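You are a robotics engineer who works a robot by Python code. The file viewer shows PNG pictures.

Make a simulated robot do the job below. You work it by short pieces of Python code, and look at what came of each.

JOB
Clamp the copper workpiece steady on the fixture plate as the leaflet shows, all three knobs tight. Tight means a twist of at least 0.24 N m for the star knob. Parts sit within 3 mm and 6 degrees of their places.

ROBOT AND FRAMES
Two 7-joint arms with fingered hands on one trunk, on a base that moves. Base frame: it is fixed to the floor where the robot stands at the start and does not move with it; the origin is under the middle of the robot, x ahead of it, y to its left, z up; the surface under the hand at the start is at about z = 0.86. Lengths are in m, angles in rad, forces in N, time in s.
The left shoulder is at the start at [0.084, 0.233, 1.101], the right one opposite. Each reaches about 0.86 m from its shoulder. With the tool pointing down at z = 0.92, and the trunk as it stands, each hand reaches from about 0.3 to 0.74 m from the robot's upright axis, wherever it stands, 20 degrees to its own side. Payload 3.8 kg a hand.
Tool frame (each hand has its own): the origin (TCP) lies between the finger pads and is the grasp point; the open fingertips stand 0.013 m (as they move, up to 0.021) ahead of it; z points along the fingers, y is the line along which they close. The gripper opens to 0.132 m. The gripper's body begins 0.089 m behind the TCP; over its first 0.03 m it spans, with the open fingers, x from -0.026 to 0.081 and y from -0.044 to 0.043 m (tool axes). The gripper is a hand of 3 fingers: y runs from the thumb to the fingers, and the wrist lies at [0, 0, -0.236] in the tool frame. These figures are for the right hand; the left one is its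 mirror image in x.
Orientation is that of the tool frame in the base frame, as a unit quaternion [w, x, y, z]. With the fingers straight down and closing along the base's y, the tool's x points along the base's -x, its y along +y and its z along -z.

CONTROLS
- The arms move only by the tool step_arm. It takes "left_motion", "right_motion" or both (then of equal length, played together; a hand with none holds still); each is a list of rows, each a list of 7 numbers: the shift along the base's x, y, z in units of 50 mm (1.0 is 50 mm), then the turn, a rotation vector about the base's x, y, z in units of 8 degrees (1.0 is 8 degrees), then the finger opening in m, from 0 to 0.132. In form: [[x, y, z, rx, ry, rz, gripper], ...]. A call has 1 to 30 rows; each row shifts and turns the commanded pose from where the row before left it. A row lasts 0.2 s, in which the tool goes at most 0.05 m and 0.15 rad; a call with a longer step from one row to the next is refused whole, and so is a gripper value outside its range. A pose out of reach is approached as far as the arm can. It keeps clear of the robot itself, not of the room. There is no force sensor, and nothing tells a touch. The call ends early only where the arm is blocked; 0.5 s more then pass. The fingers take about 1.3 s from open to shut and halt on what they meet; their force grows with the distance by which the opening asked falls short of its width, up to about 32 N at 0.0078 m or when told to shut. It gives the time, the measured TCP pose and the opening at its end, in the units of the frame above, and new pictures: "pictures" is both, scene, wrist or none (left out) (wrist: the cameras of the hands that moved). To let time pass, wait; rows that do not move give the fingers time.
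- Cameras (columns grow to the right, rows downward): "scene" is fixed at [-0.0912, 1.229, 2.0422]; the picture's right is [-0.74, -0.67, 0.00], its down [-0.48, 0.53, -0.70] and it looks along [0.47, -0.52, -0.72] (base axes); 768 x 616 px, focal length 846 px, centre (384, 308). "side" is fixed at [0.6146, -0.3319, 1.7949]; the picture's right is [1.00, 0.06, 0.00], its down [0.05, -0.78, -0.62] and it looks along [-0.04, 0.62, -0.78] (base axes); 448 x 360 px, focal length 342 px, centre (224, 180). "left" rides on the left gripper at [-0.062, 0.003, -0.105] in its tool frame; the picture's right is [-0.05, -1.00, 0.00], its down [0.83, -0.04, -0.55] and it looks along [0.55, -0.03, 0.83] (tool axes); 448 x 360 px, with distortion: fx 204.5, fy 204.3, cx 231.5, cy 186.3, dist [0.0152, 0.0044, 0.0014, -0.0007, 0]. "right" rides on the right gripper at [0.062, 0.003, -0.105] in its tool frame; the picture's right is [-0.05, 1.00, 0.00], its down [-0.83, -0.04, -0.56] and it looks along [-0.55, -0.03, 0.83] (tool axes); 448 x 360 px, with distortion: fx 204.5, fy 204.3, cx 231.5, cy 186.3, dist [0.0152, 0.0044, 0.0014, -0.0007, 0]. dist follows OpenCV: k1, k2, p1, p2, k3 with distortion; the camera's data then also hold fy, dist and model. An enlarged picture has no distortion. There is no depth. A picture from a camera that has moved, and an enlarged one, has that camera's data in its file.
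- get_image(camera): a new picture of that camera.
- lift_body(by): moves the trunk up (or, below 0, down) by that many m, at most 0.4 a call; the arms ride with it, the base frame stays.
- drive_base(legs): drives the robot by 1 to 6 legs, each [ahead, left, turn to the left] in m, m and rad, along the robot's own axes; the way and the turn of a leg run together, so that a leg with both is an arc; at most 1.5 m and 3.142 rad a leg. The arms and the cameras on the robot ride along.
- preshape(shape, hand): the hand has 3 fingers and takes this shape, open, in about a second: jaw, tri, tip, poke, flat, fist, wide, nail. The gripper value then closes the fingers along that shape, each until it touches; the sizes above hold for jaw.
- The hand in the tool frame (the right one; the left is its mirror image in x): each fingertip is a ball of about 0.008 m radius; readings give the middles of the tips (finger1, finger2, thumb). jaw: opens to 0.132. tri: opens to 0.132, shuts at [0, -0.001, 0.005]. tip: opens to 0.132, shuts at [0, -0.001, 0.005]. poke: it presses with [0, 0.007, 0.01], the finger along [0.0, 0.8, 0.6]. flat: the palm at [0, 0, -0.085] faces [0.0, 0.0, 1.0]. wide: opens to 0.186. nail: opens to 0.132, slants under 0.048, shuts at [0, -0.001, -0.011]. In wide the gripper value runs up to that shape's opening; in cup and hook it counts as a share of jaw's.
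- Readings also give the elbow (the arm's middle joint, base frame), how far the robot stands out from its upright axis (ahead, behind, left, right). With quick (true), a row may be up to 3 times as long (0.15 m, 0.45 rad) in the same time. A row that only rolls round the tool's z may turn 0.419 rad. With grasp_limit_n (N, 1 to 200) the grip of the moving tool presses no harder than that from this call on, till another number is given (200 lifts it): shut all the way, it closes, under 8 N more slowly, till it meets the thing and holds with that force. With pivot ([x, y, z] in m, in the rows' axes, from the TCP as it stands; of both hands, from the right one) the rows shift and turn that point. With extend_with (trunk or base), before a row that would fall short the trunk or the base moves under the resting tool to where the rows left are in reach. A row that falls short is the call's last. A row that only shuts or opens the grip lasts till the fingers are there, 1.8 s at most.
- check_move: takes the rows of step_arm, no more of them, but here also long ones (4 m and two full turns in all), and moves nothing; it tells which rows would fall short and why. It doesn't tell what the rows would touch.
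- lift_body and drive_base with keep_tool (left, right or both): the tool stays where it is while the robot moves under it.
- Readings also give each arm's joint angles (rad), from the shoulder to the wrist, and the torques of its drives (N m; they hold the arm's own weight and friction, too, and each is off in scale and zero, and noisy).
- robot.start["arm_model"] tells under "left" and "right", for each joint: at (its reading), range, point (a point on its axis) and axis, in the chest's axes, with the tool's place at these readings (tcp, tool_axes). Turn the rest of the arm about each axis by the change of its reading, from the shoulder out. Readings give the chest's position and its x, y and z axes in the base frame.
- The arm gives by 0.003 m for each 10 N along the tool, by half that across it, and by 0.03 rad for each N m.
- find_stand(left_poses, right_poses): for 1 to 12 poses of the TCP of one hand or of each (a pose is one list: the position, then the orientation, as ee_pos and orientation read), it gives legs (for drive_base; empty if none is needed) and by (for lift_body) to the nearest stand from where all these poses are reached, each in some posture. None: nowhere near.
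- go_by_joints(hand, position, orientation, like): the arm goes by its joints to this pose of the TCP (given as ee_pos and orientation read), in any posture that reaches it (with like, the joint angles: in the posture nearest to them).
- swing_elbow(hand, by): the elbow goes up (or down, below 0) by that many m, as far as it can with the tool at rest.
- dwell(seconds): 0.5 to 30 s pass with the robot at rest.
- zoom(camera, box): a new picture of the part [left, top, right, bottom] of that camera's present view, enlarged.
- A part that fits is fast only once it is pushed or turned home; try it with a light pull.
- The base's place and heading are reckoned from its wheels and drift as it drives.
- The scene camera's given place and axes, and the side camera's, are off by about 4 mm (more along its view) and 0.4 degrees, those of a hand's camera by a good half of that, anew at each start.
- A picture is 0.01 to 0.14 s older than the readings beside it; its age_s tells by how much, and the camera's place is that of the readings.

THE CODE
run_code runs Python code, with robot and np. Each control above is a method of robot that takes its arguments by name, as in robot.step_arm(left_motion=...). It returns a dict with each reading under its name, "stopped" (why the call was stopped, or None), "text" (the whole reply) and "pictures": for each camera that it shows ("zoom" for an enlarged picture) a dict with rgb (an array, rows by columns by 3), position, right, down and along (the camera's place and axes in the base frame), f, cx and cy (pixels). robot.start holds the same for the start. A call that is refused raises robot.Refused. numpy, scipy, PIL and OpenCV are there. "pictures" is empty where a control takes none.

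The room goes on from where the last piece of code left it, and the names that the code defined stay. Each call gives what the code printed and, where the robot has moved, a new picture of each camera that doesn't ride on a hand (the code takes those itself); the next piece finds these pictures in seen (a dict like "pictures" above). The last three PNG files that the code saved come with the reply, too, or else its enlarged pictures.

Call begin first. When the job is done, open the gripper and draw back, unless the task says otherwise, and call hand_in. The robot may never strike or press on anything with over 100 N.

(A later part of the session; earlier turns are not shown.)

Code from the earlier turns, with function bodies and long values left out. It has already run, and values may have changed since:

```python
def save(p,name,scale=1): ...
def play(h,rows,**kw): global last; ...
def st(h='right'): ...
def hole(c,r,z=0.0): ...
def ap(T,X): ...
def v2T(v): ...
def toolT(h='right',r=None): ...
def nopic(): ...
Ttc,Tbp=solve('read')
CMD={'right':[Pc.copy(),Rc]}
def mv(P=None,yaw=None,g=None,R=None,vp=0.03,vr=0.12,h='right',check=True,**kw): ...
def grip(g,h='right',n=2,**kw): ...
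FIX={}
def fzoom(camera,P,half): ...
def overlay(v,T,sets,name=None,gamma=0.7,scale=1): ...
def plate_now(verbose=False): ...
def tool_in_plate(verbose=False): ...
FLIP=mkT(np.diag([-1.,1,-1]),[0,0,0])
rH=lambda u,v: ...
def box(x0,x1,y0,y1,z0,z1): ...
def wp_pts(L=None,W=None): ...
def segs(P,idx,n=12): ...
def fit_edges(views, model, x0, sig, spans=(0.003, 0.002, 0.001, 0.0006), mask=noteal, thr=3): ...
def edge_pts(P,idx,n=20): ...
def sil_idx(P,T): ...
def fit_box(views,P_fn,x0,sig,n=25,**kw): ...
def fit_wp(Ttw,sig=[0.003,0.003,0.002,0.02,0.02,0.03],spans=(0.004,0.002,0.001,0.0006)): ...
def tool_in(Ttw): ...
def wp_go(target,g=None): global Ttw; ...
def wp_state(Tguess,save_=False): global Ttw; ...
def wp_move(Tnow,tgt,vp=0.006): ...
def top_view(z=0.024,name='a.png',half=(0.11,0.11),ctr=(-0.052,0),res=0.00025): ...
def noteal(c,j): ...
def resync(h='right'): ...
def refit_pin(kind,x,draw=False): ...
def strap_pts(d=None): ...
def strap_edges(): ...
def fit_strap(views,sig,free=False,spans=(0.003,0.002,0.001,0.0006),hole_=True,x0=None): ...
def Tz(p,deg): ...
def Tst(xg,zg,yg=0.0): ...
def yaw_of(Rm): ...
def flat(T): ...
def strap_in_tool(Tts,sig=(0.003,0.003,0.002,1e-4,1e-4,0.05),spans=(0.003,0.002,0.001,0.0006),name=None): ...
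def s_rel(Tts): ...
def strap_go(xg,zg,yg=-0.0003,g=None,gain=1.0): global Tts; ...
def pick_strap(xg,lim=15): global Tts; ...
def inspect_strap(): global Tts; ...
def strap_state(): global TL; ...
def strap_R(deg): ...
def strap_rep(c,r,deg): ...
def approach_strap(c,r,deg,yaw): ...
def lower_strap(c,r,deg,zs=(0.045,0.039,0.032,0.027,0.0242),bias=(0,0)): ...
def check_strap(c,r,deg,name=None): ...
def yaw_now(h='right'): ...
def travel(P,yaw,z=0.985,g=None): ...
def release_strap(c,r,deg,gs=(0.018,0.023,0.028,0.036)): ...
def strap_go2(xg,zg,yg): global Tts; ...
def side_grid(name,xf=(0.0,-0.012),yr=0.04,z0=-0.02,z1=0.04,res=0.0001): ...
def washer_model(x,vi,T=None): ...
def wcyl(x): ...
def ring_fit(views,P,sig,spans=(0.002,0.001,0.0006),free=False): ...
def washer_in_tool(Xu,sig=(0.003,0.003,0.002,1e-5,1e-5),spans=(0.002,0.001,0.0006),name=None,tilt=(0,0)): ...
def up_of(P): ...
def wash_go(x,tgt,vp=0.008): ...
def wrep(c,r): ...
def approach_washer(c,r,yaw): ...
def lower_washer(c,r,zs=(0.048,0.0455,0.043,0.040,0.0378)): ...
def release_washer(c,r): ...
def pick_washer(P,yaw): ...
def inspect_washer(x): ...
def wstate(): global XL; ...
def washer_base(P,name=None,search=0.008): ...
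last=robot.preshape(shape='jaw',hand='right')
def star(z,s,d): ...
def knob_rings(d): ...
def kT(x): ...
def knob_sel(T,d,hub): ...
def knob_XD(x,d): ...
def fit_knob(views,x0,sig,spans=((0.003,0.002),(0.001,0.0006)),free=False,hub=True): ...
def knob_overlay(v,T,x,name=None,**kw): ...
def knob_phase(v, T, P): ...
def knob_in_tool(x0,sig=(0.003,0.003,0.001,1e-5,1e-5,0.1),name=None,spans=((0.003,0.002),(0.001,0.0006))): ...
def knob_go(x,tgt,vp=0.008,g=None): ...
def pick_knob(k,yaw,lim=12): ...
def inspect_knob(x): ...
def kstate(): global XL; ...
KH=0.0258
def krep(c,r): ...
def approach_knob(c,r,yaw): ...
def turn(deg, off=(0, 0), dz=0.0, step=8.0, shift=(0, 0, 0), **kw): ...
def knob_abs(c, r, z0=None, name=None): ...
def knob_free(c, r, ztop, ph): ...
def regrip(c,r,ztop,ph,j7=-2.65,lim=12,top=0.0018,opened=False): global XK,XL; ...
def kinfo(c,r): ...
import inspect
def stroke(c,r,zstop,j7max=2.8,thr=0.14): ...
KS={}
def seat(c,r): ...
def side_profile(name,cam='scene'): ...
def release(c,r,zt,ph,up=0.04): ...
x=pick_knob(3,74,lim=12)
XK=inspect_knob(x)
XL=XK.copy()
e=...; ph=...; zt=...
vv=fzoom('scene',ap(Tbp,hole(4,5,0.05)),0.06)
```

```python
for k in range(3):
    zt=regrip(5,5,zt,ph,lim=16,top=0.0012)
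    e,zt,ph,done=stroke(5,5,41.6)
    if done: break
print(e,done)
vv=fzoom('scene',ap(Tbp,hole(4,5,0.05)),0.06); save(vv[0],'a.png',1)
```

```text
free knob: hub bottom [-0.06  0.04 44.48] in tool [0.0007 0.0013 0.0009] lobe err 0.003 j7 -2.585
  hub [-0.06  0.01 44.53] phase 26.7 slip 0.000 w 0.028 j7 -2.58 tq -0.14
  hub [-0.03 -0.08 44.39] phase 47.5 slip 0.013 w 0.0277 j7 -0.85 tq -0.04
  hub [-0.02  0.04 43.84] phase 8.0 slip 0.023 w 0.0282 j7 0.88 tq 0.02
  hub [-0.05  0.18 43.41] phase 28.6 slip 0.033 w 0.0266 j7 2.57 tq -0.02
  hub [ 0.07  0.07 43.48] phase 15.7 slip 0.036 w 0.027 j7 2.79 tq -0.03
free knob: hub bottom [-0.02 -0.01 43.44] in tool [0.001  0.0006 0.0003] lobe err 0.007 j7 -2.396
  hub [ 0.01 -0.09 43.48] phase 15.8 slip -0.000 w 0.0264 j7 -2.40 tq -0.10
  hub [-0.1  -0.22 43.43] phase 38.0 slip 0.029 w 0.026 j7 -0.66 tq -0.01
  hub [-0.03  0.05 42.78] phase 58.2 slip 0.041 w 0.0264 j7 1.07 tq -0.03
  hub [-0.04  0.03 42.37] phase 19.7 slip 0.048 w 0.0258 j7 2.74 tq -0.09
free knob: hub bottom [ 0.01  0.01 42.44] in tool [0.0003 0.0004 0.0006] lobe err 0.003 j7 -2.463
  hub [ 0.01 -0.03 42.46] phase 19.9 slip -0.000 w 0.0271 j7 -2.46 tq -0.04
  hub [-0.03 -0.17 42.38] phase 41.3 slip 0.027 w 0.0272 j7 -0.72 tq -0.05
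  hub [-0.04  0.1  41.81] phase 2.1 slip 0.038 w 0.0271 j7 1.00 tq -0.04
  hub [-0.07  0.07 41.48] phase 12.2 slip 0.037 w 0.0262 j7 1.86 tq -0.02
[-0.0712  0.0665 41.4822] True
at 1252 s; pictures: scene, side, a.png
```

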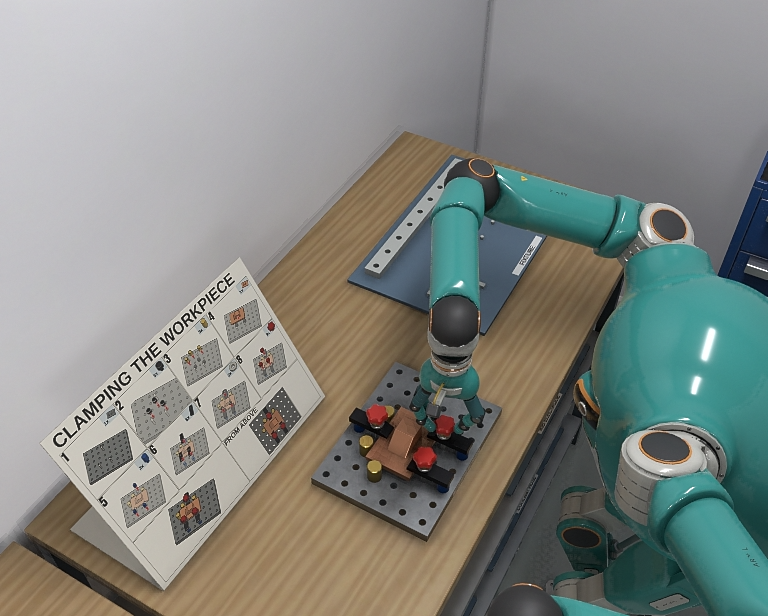

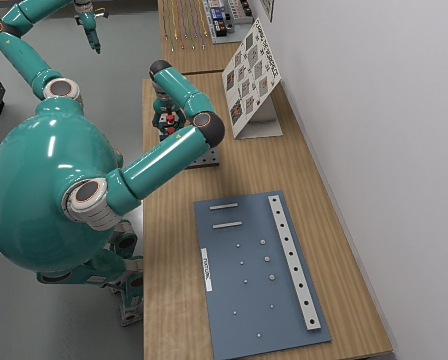

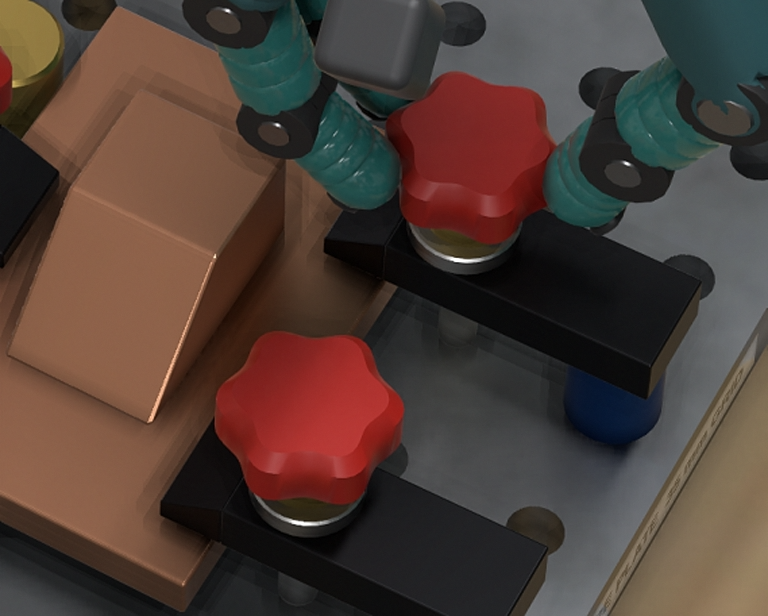

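```python
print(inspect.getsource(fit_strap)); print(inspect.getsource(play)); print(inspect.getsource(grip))
SD={(4,2):180,(3,5):0,(5,5):0}
def strap_yaw(c,r,name=None):
    T0=Tz(hole(c,r,0.0358),SD[(c,r)])
    vv=fzoom('scene',ap(Tbp@T0,[-0.015,0,0]),0.045)
    x,i_=fit_strap([(vv,FIX['scene']@Tbp@T0)],[0.001,0.001,0.0002,0.001,0.001,0.1],hole_=False,spans=(0.002,0.001,0.0006))
    if name: overlay(vv,FIX['scene']@Tbp@T0@v2T(x),[strap_edges()],name,gamma=0.6)
    return x,i_
for cr,n in zip(SD,'abc'):
    x_,i_=strap_yaw(*cr,name=n+'.png'); print(cr,(x_[:3]*1000).round(2),np.degrees(x_[3:]).round(2),i_)
print([robot.dwell(seconds=0.5)['right_joint torques'][6] for k in range(8)])
```

```text
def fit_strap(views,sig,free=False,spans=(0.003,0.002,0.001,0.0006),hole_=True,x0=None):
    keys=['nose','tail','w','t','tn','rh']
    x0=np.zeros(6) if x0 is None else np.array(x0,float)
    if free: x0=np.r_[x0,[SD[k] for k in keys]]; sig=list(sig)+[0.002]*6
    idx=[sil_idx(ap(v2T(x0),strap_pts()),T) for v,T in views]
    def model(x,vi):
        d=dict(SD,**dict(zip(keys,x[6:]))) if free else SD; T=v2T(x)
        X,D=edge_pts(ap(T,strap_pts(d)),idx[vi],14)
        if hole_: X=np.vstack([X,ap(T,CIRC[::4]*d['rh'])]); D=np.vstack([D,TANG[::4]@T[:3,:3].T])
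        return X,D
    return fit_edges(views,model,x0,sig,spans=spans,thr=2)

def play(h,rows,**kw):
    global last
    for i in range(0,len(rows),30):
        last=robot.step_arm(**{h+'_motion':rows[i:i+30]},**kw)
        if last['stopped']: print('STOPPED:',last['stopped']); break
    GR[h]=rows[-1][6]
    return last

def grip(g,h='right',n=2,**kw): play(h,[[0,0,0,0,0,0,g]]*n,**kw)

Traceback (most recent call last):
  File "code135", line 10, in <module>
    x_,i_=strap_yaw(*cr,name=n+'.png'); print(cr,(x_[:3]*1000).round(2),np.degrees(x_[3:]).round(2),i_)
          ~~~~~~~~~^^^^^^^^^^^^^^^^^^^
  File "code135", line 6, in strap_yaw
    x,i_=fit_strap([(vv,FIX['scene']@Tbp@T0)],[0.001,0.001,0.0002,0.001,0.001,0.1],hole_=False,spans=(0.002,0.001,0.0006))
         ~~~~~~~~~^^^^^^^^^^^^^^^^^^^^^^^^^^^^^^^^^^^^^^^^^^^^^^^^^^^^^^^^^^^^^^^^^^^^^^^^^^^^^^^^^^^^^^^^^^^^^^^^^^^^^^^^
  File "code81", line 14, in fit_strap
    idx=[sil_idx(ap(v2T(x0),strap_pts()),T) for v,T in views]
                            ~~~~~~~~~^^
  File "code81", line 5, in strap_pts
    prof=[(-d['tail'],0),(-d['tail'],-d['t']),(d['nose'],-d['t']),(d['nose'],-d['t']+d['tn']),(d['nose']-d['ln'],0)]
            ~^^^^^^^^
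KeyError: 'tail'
at 1252 s; pictures: 3641_zoom.png
```

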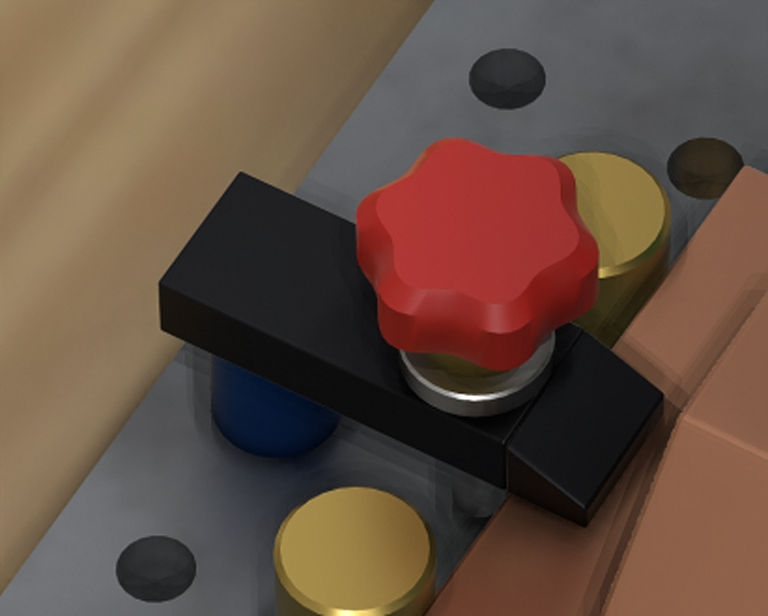

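```python
SDEG=dict(SD)
import linecache
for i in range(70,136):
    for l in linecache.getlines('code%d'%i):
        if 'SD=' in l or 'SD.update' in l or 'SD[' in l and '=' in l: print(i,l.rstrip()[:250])
nopic()
```

```text
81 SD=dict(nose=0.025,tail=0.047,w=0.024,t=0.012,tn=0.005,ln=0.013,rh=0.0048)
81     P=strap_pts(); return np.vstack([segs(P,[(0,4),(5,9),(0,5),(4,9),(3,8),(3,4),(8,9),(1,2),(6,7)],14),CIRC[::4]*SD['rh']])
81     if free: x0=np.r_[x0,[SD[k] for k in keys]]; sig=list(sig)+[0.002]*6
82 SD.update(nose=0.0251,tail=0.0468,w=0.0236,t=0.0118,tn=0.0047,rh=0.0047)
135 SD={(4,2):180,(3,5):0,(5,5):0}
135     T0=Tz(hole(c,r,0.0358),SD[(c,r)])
at 1252 s; pictures: a.png
```

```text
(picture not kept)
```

```python
SD=dict(nose=0.025,tail=0.047,w=0.024,t=0.012,tn=0.005,ln=0.013,rh=0.0048); SD.update(nose=0.0251,tail=0.0468,w=0.0236,t=0.0118,tn=0.0047,rh=0.0047)
def strap_yaw(c,r,name=None):
    T0=Tz(hole(c,r,0.0358),SDEG[(c,r)])
    vv=fzoom('scene',ap(Tbp@T0,[-0.015,0,0]),0.045)
    x,i_=fit_strap([(vv,FIX['scene']@Tbp@T0)],[0.001,0.001,0.0002,0.001,0.001,0.1],hole_=False,spans=(0.002,0.001,0.0006))
    if name: overlay(vv,FIX['scene']@Tbp@T0@v2T(x),[strap_edges()],name,gamma=0.6)
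    return x,i_
for cr,n in zip(SDEG,'abc'):
    x_,i_=strap_yaw(*cr,name=n+'.png'); print(cr,(x_[:3]*1000).round(2),np.degrees(x_[3:]).round(2),i_)
print([robot.dwell(seconds=0.5)['right_joint torques'][6] for k in range(8)])
```

```text
(4, 2) [-0.14 -0.33  0.03] [-0.01  0.66  0.46] (83, 84, 0.094)
(3, 5) [-1.06  2.22  2.61] [ 0.   -0.01  0.05] (70, 74, 0.073)
(5, 5) [-0.04  1.    1.94] [ 0.   -0.01 -0.19] (58, 63, 0.099)
[-0.04, -0.05, -0.06, -0.12, -0.05, -0.07, -0.12, -0.09]
at 1256 s; pictures: scene, side, a.png, b.png, c.png
```

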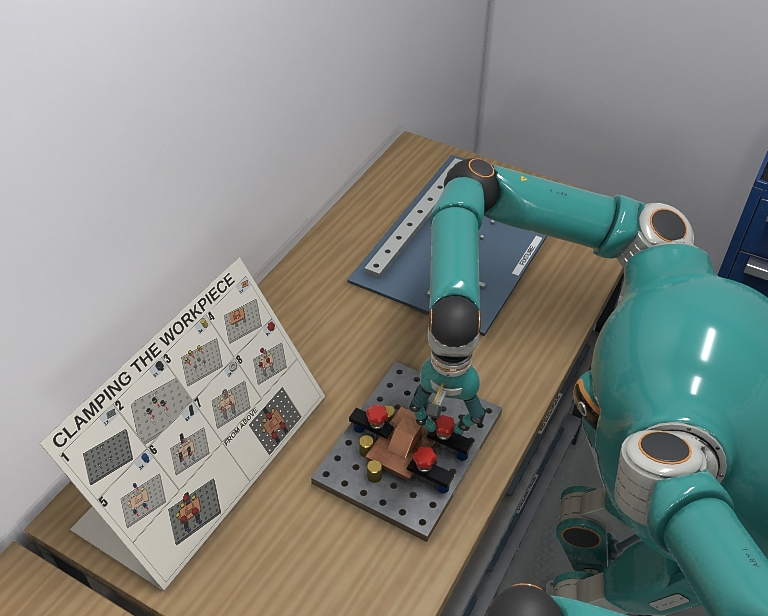

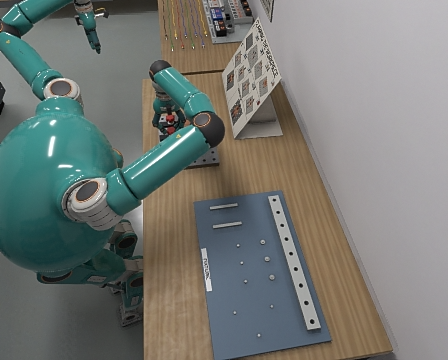

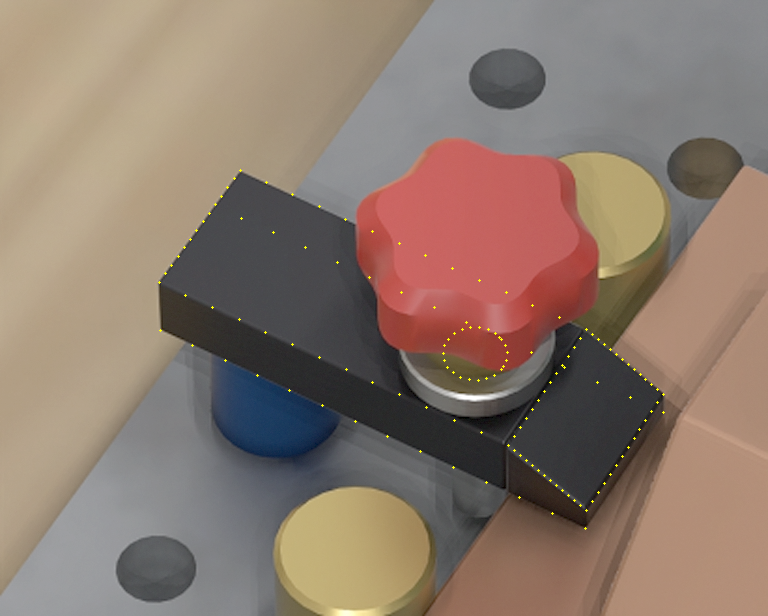

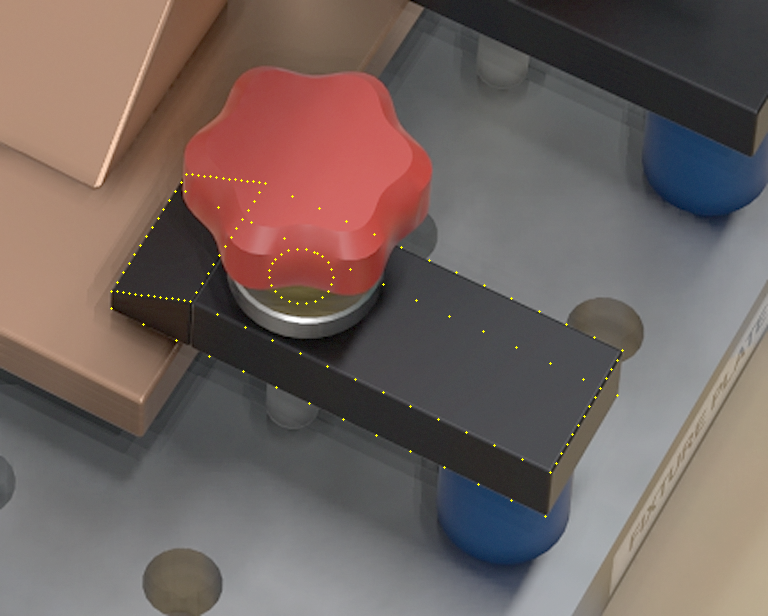

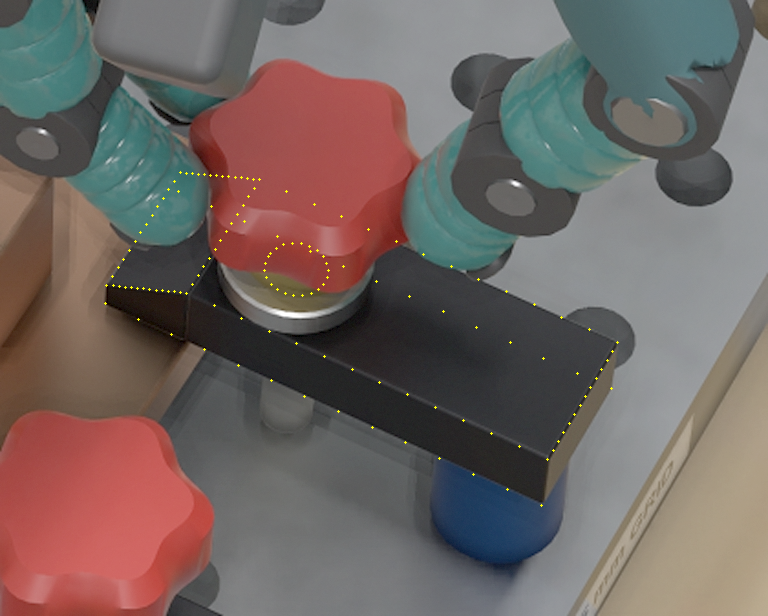

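```python
def strap_yaw(c,r,name=None):
    T0=Tz(hole(c,r,0.0358),SDEG[(c,r)])
    vv=fzoom('scene',ap(Tbp@T0,[-0.015,0,0]),0.045)
    x,i_=fit_strap([(vv,FIX['scene']@Tbp@T0)],[0.001,0.001,1e-6,1e-5,1e-5,0.1],hole_=False,spans=(0.002,0.001,0.0006))
    if name: overlay(vv,FIX['scene']@Tbp@T0@v2T(x),[strap_edges()],name,gamma=0.6)
    return x,i_
def tq7(n=3):
    t=[last['right_joint torques'][6]]+[robot.dwell(seconds=0.5)['right_joint torques'][6] for k in range(n)]
    return float(np.mean(t))
def tstep(c,r,deg,n=3,step=5.0):
    global e,zt,ph
    ok=turn(-deg,XL[:2],dz=-deg/360*0.00125,step=step); t=tq7(n)
    ph0=ph; s0=XL[5]
    Tp=kstate_live(); e=(ap(Tp,[0,0,-KH])-hole(c,r))*1000; zt=Tp[2,3]; ph=np.arctan2(Tp[1,0],Tp[0,0])
    adv=-np.degrees((ph-ph0+np.pi)%(2*np.pi)-np.pi)
    xs,i_=strap_yaw(c,r)
    print('  cmd %.0f knob adv %.1f | hub'%(deg,adv),e.round(2),'slip %.3f w %.4f j7 %.2f tq %.3f | strap %.2f (%d)'%(XL[5]-XK[5],last['right_gripper_width'],last['right_joint angles'][6],t,np.degrees(xs[5]),i_[0]))
    return ok,adv,t,np.degrees(xs[5])
def kstate_live():
    global XL
    XL,i_=knob_in_tool(XL,sig=(0.001,0.002,0.0003,1e-5,1e-5,0.1),spans=((0.0015,0.001),(0.0006,)))
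    return tool_in_plate()@FLIP@kT(XL)
def snug(c,r,first=40,tmax=0.05,j7max=2.8):
    global e,zt,ph
    e,zt,ph=kinfo(c,r); d=first
    for k in range(30):
        if last['right_joint angles'][6]+np.radians(d)>j7max: print('out of room'); return False
        ok,adv,t,sy=tstep(c,r,d)
        if not ok or t>tmax or adv<d-5 or abs(sy)>2: return True
        d=12
zt=regrip(5,5,zt,ph,lim=16,top=0.0012)
print(snug(5,5,first=60))
strap_yaw(5,5,'a.png')
```

```text
free knob: hub bottom [-0.   -0.   41.57] in tool [0.0005 0.0007 0.0008] lobe err 0.002 j7 -2.339
  hub [ 0.05 -0.04 41.62] phase 12.3 slip 0.000 w 0.0265 j7 -2.34 tq -0.04
  cmd 60 knob adv 58.5 | hub [ 0.01 -0.07 41.52] slip 0.024 w 0.0261 j7 -1.29 tq -0.055 | strap 0.13 (63)
  cmd 12 knob adv 11.8 | hub [-0.04 -0.06 41.45] slip 0.026 w 0.0261 j7 -1.09 tq -0.055 | strap 0.14 (67)
  cmd 12 knob adv 12.0 | hub [-0.08 -0.12 41.49] slip 0.029 w 0.0257 j7 -0.88 tq -0.040 | strap 0.20 (65)
  cmd 12 knob adv 11.5 | hub [-0.07 -0.16 41.6 ] slip 0.031 w 0.0258 j7 -0.68 tq -0.057 | strap 0.13 (71)
  cmd 12 knob adv 12.3 | hub [-0.04 -0.06 41.39] slip 0.033 w 0.0258 j7 -0.46 tq -0.060 | strap 0.11 (66)
  cmd 12 knob adv 12.0 | hub [-0.02 -0.04 41.34] slip 0.028 w 0.0260 j7 -0.25 tq -0.052 | strap 0.20 (67)
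  cmd 12 knob adv 12.0 | hub [-0.02  0.04 41.23] slip 0.034 w 0.0264 j7 -0.04 tq -0.052 | strap 0.19 (67)
  cmd 12 knob adv 11.7 | hub [-0.1   0.05 41.23] slip 0.034 w 0.0264 j7 0.15 tq -0.050 | strap 0.07 (58)
  cmd 12 knob adv 12.0 | hub [-0.03  0.07 41.08] slip 0.033 w 0.0264 j7 0.36 tq -0.053 | strap 0.07 (42)
  cmd 12 knob adv 12.0 | hub [-0.07  0.05 41.01] slip 0.034 w 0.0264 j7 0.57 tq -0.060 | strap -0.08 (54)
  cmd 12 knob adv 11.6 | hub [-0.01  0.09 40.97] slip 0.041 w 0.0263 j7 0.78 tq -0.062 | strap -0.04 (55)
  cmd 12 knob adv 11.8 | hub [ 0.01  0.08 40.94] slip 0.044 w 0.0263 j7 0.98 tq -0.042 | strap -0.05 (55)
  cmd 12 knob adv 11.9 | hub [-0.    0.04 40.88] slip 0.051 w 0.0263 j7 1.19 tq -0.055 | strap -0.00 (41)
  cmd 12 knob adv 11.4 | hub [ 0.01  0.1  40.74] slip 0.054 w 0.0258 j7 1.38 tq -0.022 | strap -0.16 (60)
  cmd 12 knob adv 12.0 | hub [-0.02  0.1  40.81] slip 0.059 w 0.0257 j7 1.59 tq -0.020 | strap -0.28 (66)
  cmd 12 knob adv 11.9 | hub [-0.05  0.08 40.53] slip 0.062 w 0.0257 j7 1.79 tq 0.003 | strap -0.29 (57)
  cmd 12 knob adv 11.5 | hub [-0.09  0.1  40.59] slip 0.070 w 0.0255 j7 1.99 tq 0.005 | strap -0.16 (59)
  cmd 12 knob adv 11.2 | hub [ 0.04  0.08 40.7 ] slip 0.078 w 0.0255 j7 2.19 tq 0.017 | strap 0.00 (62)
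  cmd 12 knob adv 12.1 | hub [ 0.05  0.01 40.64] slip 0.084 w 0.0255 j7 2.39 tq 0.033 | strap 0.01 (62)
  cmd 12 knob adv 11.1 | hub [ 0.05  0.06 40.66] slip 0.094 w 0.0255 j7 2.59 tq 0.055 | strap -0.13 (66)
True
at 1318 s; pictures: scene, side, a.png
```

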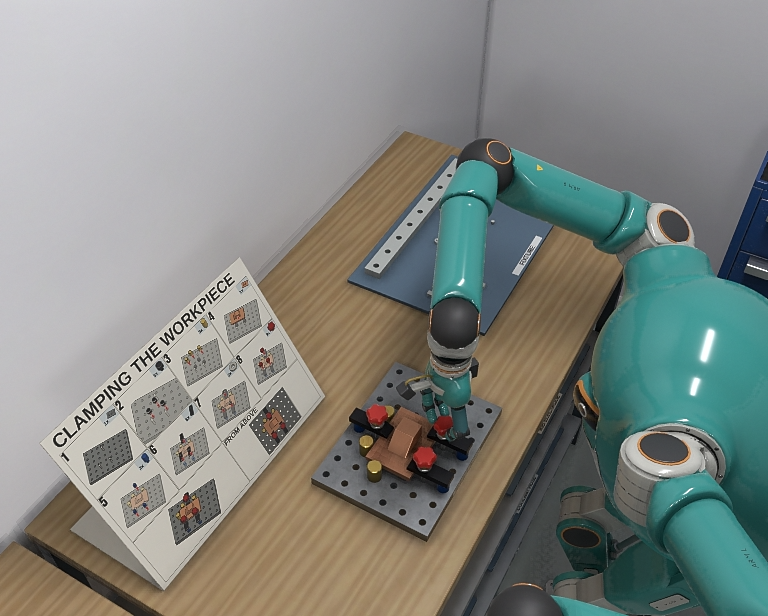

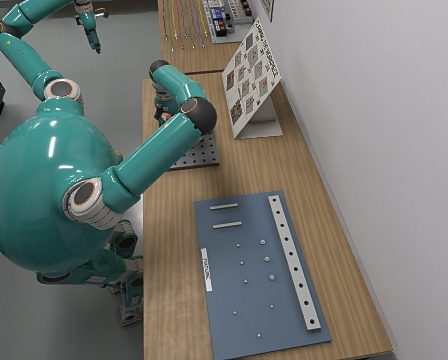

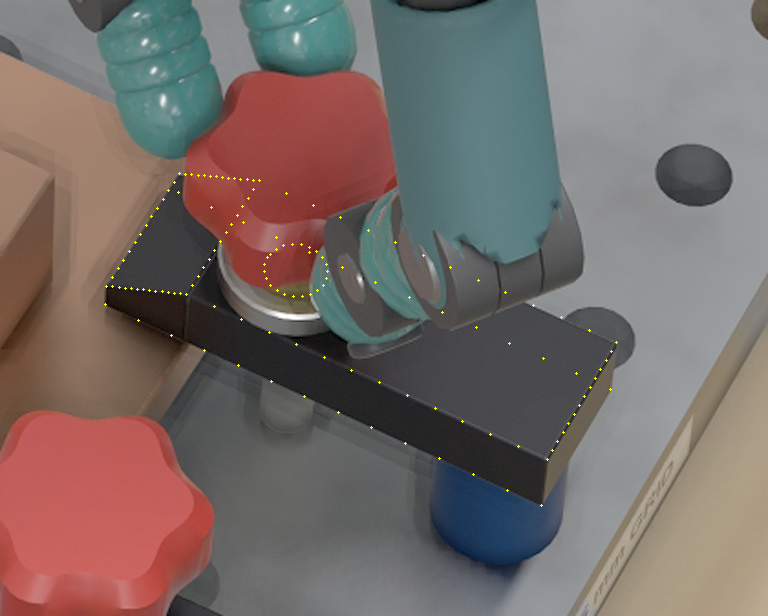

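```python
release(5,5,zt,ph)
def goto_knob(c,r,j7=-2.4,lim=16,top=0.0012,yaw=None):
    global e,zt,ph
    zt,ph=KS[(c,r)]
    P=ap(Tbp,hole(c,r,zt))
    resync(); p=CMD['right'][0]; z=max(p[2],0.985)
    y0=yaw_now()
    # wind back to about the wanted wrist angle on the way
    d=np.degrees(last['right_joint angles'][6]-j7)-15
    mv([P[0],P[1],z],g=0.046); 
    if d>5: turn(d,step=20)
    resync(); mv([P[0],P[1],P[2]+0.02],yaw_now(),vp=0.015)
    plate_now(True)
    x,Tp,i_=knob_free(c,r,zt,ph); print('knob in tool',x[:3],i_); assert i_[0]>50 and np.hypot(*x[:2])<0.005
    mv(CMD['right'][0]+(toolT()@FLIP)[:3,:3]@(x[:3]-[0.0005,0.0008,top-0.006]),vp=0.008,g=0.043)
    zt=regrip(c,r,Tp[2,3],np.arctan2(Tp[1,0],Tp[0,0]),j7=j7,lim=lim,top=top,opened=True)
goto_knob(4,2,j7=-2.6); st()
print(snug(4,2,first=120))
strap_yaw(4,2,'a.png')
```

```text
free (5, 5) hub [-0.02  0.13 40.63] phase 30.3 (103, 109, 0.056)
holes 23 rms mrad 0.196 r 0.00583
knob in tool [-0.0011  0.001  -0.0211] (108, 111, 0.057)
free knob: hub bottom [ 0.1  -0.01 41.65] in tool [0.0004 0.0003 0.0011] lobe err -0.008 j7 -2.775
right [0.4648 0.6211 0.9451] yaw 177.3 zaxis [ 0.     0.002 -1.   ] w 0.0263 q [ 2.13  0.4  -1.22  1.29  1.66 -1.69 -2.78] elbow [0.5282, 0.33, 1.1455]
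  hub [ 0.09 -0.05 41.7 ] phase 14.8 slip -0.001 w 0.0263 j7 -2.78 tq -0.08
  cmd 120 knob adv 118.2 | hub [-0.16 -0.16 41.17] slip 0.027 w 0.0264 j7 -0.69 tq -0.057 | strap 0.46 (66)
  cmd 12 knob adv 11.8 | hub [-0.18 -0.05 41.18] slip 0.031 w 0.0267 j7 -0.48 tq -0.033 | strap 0.33 (77)
  cmd 12 knob adv 11.8 | hub [-0.17  0.02 41.19] slip 0.033 w 0.0254 j7 -0.27 tq -0.052 | strap 0.25 (76)
  cmd 12 knob adv 11.4 | hub [-0.21  0.1  41.17] slip 0.043 w 0.0256 j7 -0.06 tq -0.048 | strap 0.13 (76)
  cmd 12 knob adv 11.8 | hub [-0.1   0.07 41.08] slip 0.051 w 0.0258 j7 0.15 tq -0.003 | strap 0.27 (66)
  cmd 12 knob adv 11.2 | hub [-0.28  0.1  41.2 ] slip 0.059 w 0.0258 j7 0.35 tq -0.020 | strap 0.14 (64)
  cmd 12 knob adv 11.9 | hub [-0.08  0.2  41.01] slip 0.064 w 0.0258 j7 0.56 tq -0.013 | strap 0.10 (69)
  cmd 12 knob adv 11.8 | hub [-0.12  0.19 41.  ] slip 0.066 w 0.0258 j7 0.77 tq 0.005 | strap 0.04 (65)
  cmd 12 knob adv 11.8 | hub [-0.08  0.1  40.76] slip 0.071 w 0.0258 j7 0.98 tq 0.002 | strap -0.07 (63)
  cmd 12 knob adv 11.8 | hub [-0.16  0.08 40.8 ] slip 0.073 w 0.0259 j7 1.18 tq 0.030 | strap -0.37 (68)
  cmd 12 knob adv 11.3 | hub [-0.04  0.04 40.88] slip 0.085 w 0.0259 j7 1.39 tq 0.045 | strap -0.44 (67)
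  cmd 12 knob adv 11.4 | hub [-0.07  0.13 40.68] slip 0.092 w 0.0258 j7 1.59 tq 0.065 | strap -0.46 (64)
True
at 1368 s; pictures: scene, side, a.png
```

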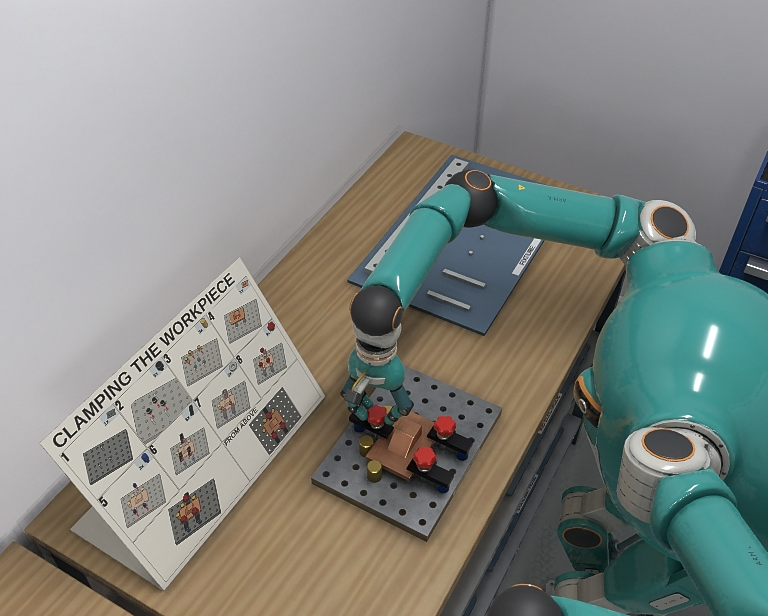

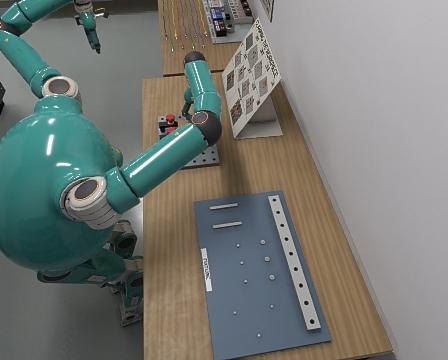

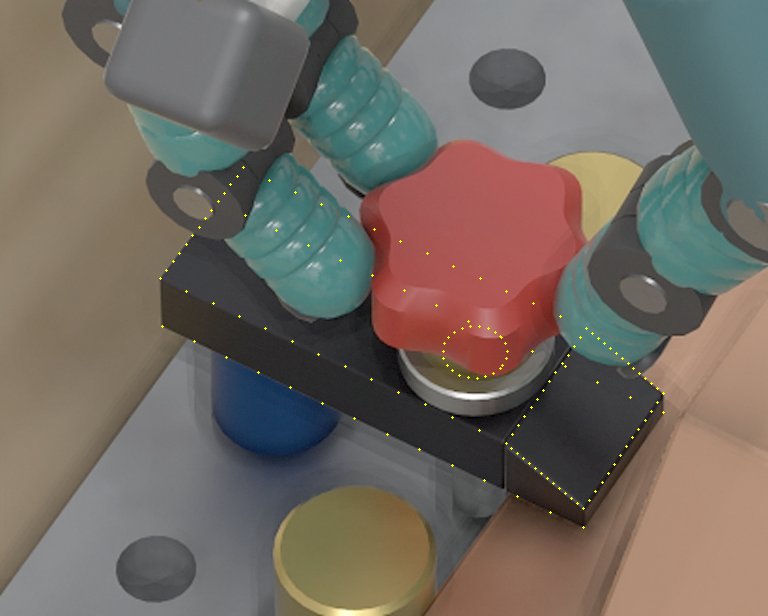

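```python
release(4,2,zt,ph)
goto_knob(3,5,j7=-1.8); st()
print(snug(3,5,first=100))
strap_yaw(3,5,'a.png')
```

```text
free (4, 2) hub [-0.1   0.11 40.78] phase 8.9 (112, 116, 0.049)
holes 6 rms mrad 0.138 r 0.00575
knob in tool [-0.001   0.0006 -0.0192] (100, 111, 0.069)
free knob: hub bottom [ 0.   -0.06 41.42] in tool [0.0004 0.0008 0.0006] lobe err -0.004 j7 -1.648
right [0.3553 0.6329 0.9451] yaw 127.4 zaxis [-0.0045 -0.     -1.    ] w 0.0271 q [ 2.16  0.24 -1.18  1.38  1.67 -1.7  -1.65] elbow [0.493, 0.3651, 1.1404]
  hub [ 0.01 -0.08 41.39] phase 25.2 slip -0.000 w 0.0271 j7 -1.65 tq -0.07
  cmd 100 knob adv 98.5 | hub [-0.14 -0.11 41.21] slip 0.025 w 0.0262 j7 0.10 tq -0.075 | strap 0.49 (55)
  cmd 12 knob adv 11.9 | hub [-0.01 -0.09 41.07] slip 0.027 w 0.0272 j7 0.32 tq -0.055 | strap 0.14 (47)
  cmd 12 knob adv 12.1 | hub [-0.11 -0.1  41.09] slip 0.028 w 0.0271 j7 0.52 tq -0.048 | strap 0.13 (58)
  cmd 12 knob adv 11.7 | hub [-0.07 -0.05 41.07] slip 0.030 w 0.0271 j7 0.73 tq -0.060 | strap 0.20 (52)
  cmd 12 knob adv 11.5 | hub [-0.13 -0.   41.05] slip 0.041 w 0.0262 j7 0.94 tq -0.035 | strap 0.01 (46)
  cmd 12 knob adv 11.5 | hub [-0.16  0.03 41.06] slip 0.045 w 0.0264 j7 1.14 tq -0.042 | strap -0.00 (49)
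  cmd 12 knob adv 12.2 | hub [-0.09  0.02 40.91] slip 0.047 w 0.0264 j7 1.35 tq -0.015 | strap -0.07 (61)
  cmd 12 knob adv 11.4 | hub [-0.14  0.05 40.88] slip 0.049 w 0.0268 j7 1.55 tq -0.013 | strap -0.01 (65)
  cmd 12 knob adv 11.9 | hub [-0.08  0.09 40.88] slip 0.056 w 0.0268 j7 1.76 tq -0.005 | strap 0.06 (64)
  cmd 12 knob adv 11.4 | hub [-0.07  0.08 40.89] slip 0.061 w 0.0269 j7 1.96 tq 0.003 | strap -0.07 (60)
  cmd 12 knob adv 11.5 | hub [-0.    0.13 40.85] slip 0.069 w 0.0268 j7 2.16 tq 0.010 | strap -0.15 (66)
  cmd 12 knob adv 11.6 | hub [ 0.01  0.05 40.73] slip 0.076 w 0.0268 j7 2.37 tq 0.033 | strap -0.19 (72)
  cmd 12 knob adv 11.7 | hub [-0.04  0.05 40.7 ] slip 0.080 w 0.0268 j7 2.57 tq 0.033 | strap -0.35 (69)
  cmd 12 knob adv 11.7 | hub [-0.05  0.1  40.59] slip 0.088 w 0.0268 j7 2.78 tq 0.090 | strap -0.44 (72)
True
at 1420 s; pictures: scene, side, a.png
```

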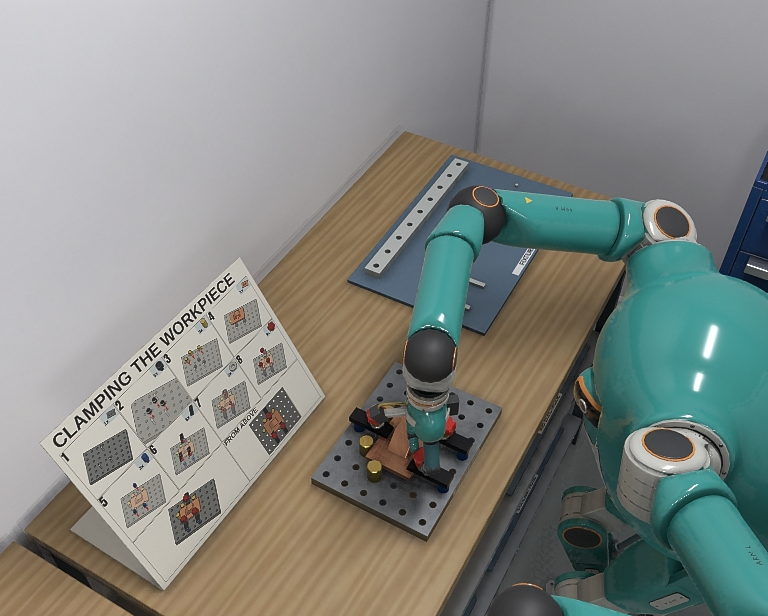

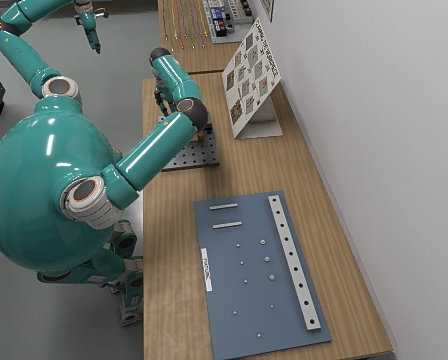

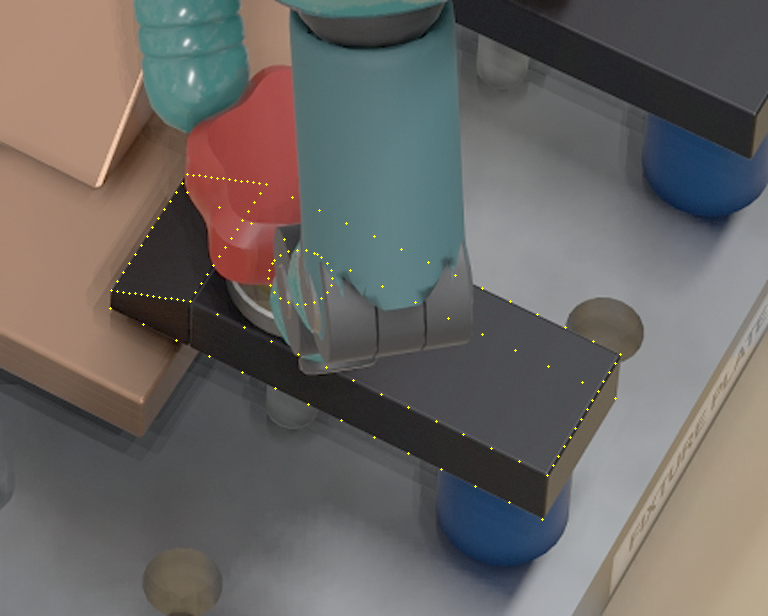

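```python
TQ0=-0.055
def tighten(c,r,target,j7max=2.8,d0=25):
    global e,zt,ph
    e,zt,ph=kinfo(c,r); d=d0; tot=0
    for k in range(14):
        if last['right_joint angles'][6]+np.radians(d)>j7max: print('out of room',tot); return False
        ok,adv,t,sy=tstep(c,r,d,n=2,step=6.5); tot+=adv
        if not ok or abs(sy)>3 or XL[5]-XK[5]>0.35: print('halt',tot); return False
        if t-TQ0>target: print('reached %.3f after %.0f deg'%(t-TQ0,tot)); return True
        d=float(np.clip((target-(t-TQ0))/0.0014,12,30))
zt=regrip(3,5,zt,ph,j7=-1.8,lim=28,top=0.0018)
print('tq at grip',tq7(4))
tighten(3,5,0.25)
strap_yaw(3,5,'a.png'); knob_in_tool(XL,name='b.png')
```

```text
free knob: hub bottom [-0.03 -0.02 40.54] in tool [0.0001 0.0013 0.0019] lobe err 0.008 j7 -1.463
tq at grip -0.10800000000000001
  hub [-0.03 -0.02 40.59] phase 15.2 slip -0.002 w 0.0269 j7 -1.46 tq -0.08
  cmd 25 knob adv 21.4 | hub [-0.04 -0.12 40.37] slip 0.057 w 0.0268 j7 -1.03 tq 0.127 | strap -0.50 (71)
  cmd 30 knob adv 27.9 | hub [-0.08 -0.19 40.55] slip 0.091 w 0.0266 j7 -0.51 tq 0.180 | strap -0.75 (66)
  cmd 12 knob adv 11.1 | hub [ 0.02 -0.12 40.51] slip 0.102 w 0.0266 j7 -0.30 tq 0.237 | strap -0.91 (66)
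reached 0.292 after 60 deg
at 1438 s; pictures: scene, side, a.png, b.png
```

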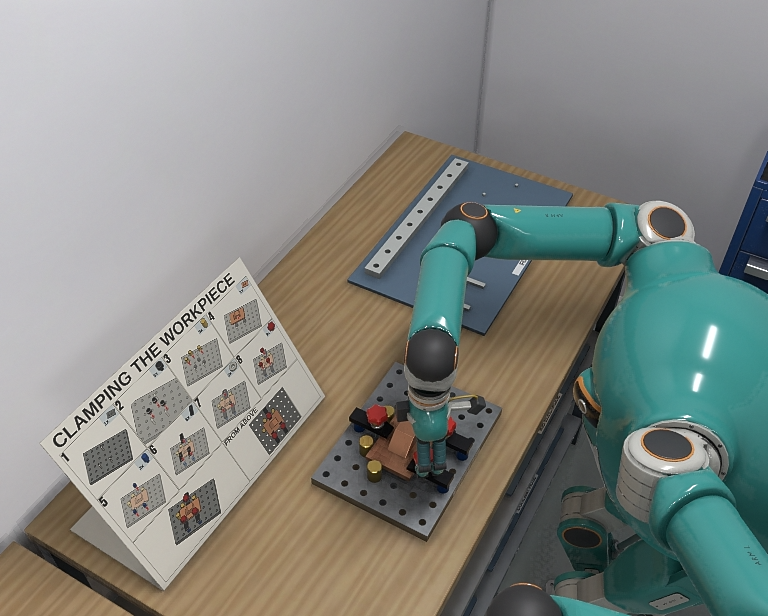

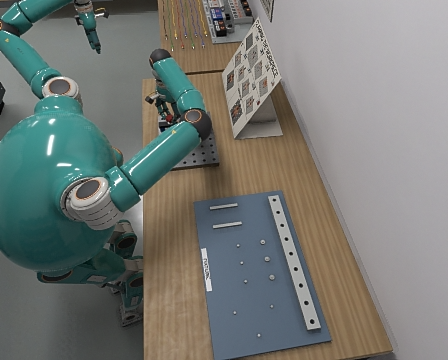

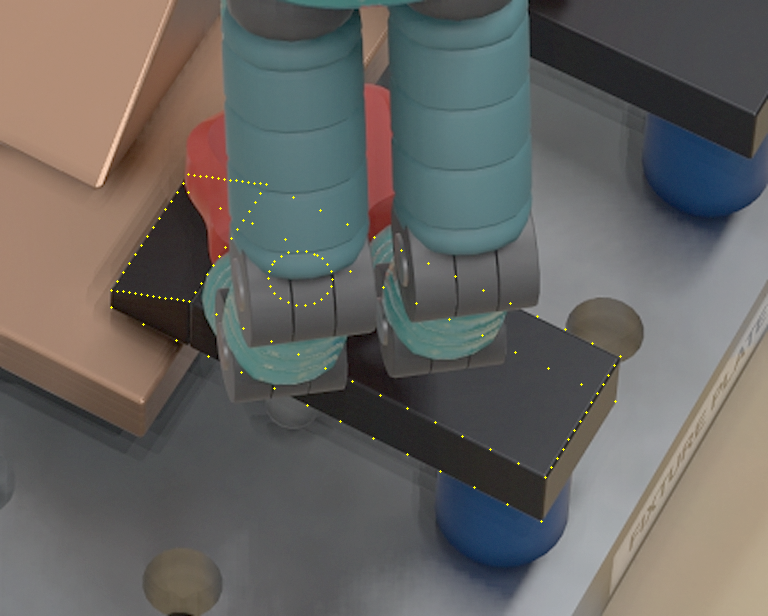

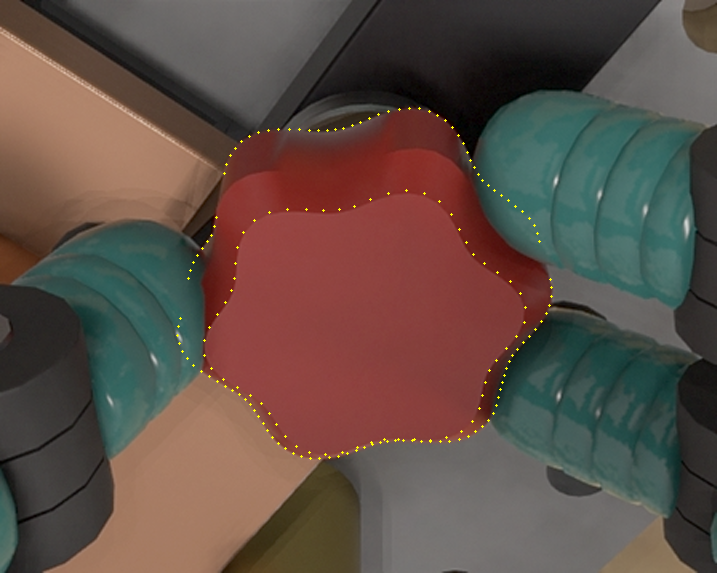

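```python
release(3,5,zt,ph)
goto_knob(4,2,j7=-1.8,lim=28,top=0.0018); tighten(4,2,0.25); release(4,2,zt,ph)
goto_knob(5,5,j7=-2.4,lim=28,top=0.0018); tighten(5,5,0.25)
strap_yaw(5,5,'a.png'); st()
```

```text
free (3, 5) hub [-0.07 -0.07 40.51] phase 15.6 (113, 113, 0.074)
holes 15 rms mrad 0.189 r 0.00585
knob in tool [-0.0005  0.0021 -0.0207] (108, 110, 0.057)
free knob: hub bottom [ 0.04 -0.14 40.7 ] in tool [-0.0001  0.0012  0.0014] lobe err -0.009 j7 -1.632
  hub [ 0.01 -0.15 40.73] phase 8.8 slip -0.001 w 0.0272 j7 -1.63 tq -0.14
  cmd 25 knob adv 21.1 | hub [ 0.02  0.02 40.4 ] slip 0.068 w 0.0268 j7 -1.19 tq 0.063 | strap -0.09 (75)
  cmd 30 knob adv 28.1 | hub [-0.03 -0.12 40.5 ] slip 0.098 w 0.0267 j7 -0.67 tq 0.143 | strap -0.54 (61)
  cmd 30 knob adv 28.6 | hub [-0.09 -0.03 40.66] slip 0.120 w 0.0265 j7 -0.14 tq 0.247 | strap -0.83 (78)
reached 0.302 after 78 deg
free (4, 2) hub [-0.05  0.   40.52] phase 51.8 (105, 110, 0.064)
holes 11 rms mrad 0.194 r 0.00586
knob in tool [-0.001   0.0003 -0.019 ] (109, 111, 0.059)
free knob: hub bottom [ 0.01 -0.07 40.6 ] in tool [0.0002 0.0007 0.0016] lobe err -0.004 j7 -1.614
  hub [ 0.02 -0.06 40.6 ] phase 30.3 slip -0.000 w 0.0271 j7 -1.61 tq -0.15
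  cmd 25 knob adv 20.8 | hub [-0.02 -0.17 40.81] slip 0.070 w 0.0273 j7 -1.18 tq 0.123 | strap -0.20 (65)
  cmd 30 knob adv 28.5 | hub [-0.04 -0.2  40.78] slip 0.096 w 0.0274 j7 -0.66 tq 0.190 | strap -0.53 (66)
  cmd 12 knob adv 10.8 | hub [-0.06 -0.15 40.77] slip 0.112 w 0.0276 j7 -0.46 tq 0.240 | strap -0.55 (66)
reached 0.295 after 60 deg
right [0.3689 0.5624 0.9429] yaw 66.0 zaxis [-0.0044 -0.0005 -1.    ] w 0.0276 q [ 2.14  0.46 -1.21  1.72  1.73 -1.65 -0.46] elbow [0.5377, 0.3141, 1.1496]
at 1477 s; pictures: scene, side, a.png
```

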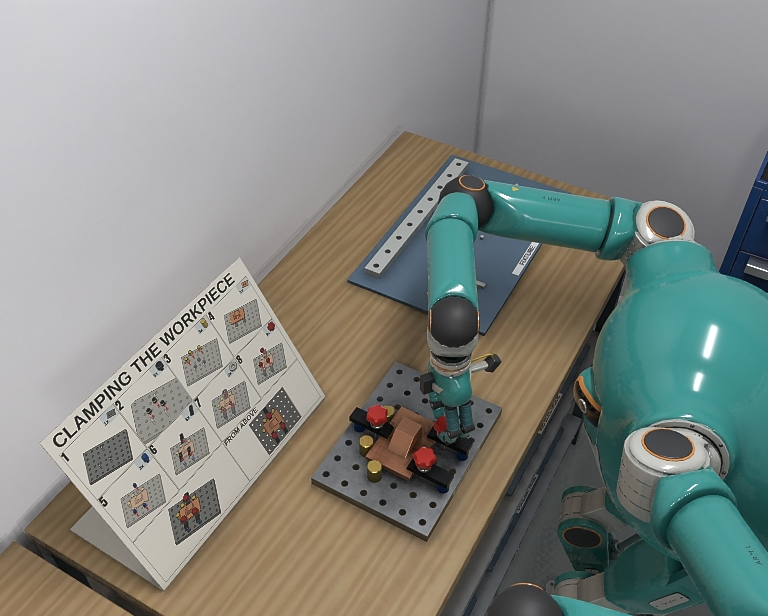

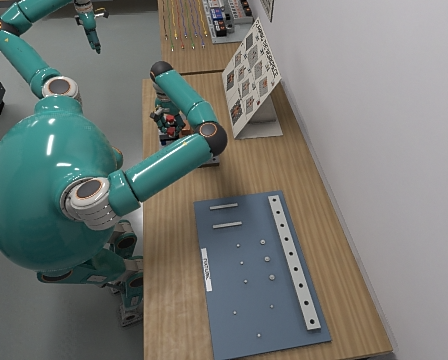

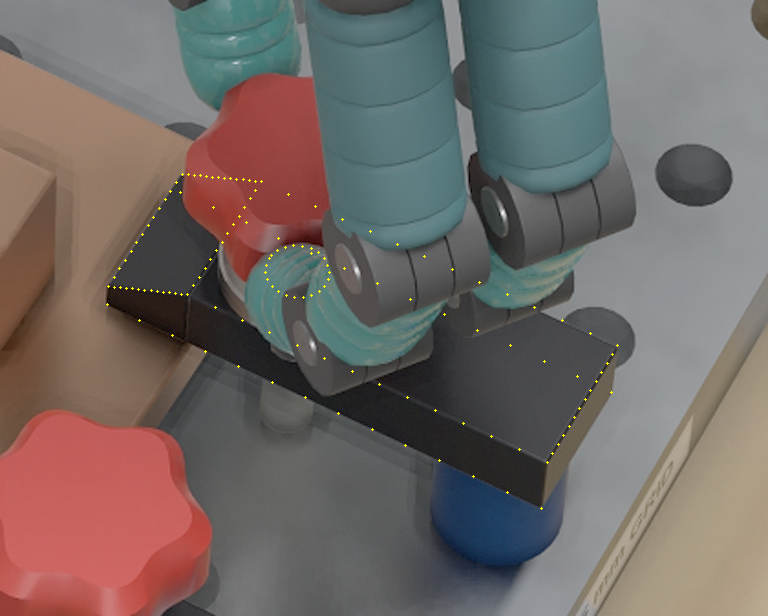

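```python
def tighten(c,r,target,j7max=2.8,d0=20):
    global e,zt,ph
    e,zt,ph=kinfo(c,r); d=d0; tot=0
    for k in range(10):
        if last['right_joint angles'][6]+np.radians(d)>j7max: print('out of room',tot); return False
        ok,adv,t,sy=tstep(c,r,d,n=3,step=6.5); tot+=adv
        if not ok or abs(sy)>3 or XL[5]-XK[5]>0.35: print('halt',tot); return False
        if t-TQ0>target: print('reached %.3f after %.0f deg'%(t-TQ0,tot)); return True
        d=float(np.clip((target-(t-TQ0))/0.004,10,20))
zt=regrip(5,5,zt,ph,j7=-2.5,lim=32,top=0.0018)
tighten(5,5,0.41)
strap_yaw(5,5,'a.png'); knob_in_tool(XL,name='b.png'); st()
```

```text
free knob: hub bottom [-0.01  0.06 40.46] in tool [0.0005 0.0004 0.002 ] lobe err 0.022 j7 -2.644
  hub [ 0.08 -0.   40.67] phase 31.2 slip -0.001 w 0.0271 j7 -2.64 tq -0.10
  cmd 20 knob adv 13.3 | hub [ 0.05 -0.09 40.58] slip 0.098 w 0.0266 j7 -2.32 tq 0.263 | strap -0.84 (61)
  cmd 20 knob adv 18.4 | hub [ 0.07 -0.06 40.42] slip 0.128 w 0.0266 j7 -1.97 tq 0.382 | strap -0.93 (61)
reached 0.437 after 32 deg
right [0.3704 0.5642 0.9429] yaw 153.1 zaxis [ 0. -0. -1.] w 0.0266 q [ 2.1   0.44 -1.15  1.71  1.69 -1.72 -1.97] elbow [0.5347, 0.3239, 1.133]
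at 1490 s; pictures: scene, side, a.png, b.png
```

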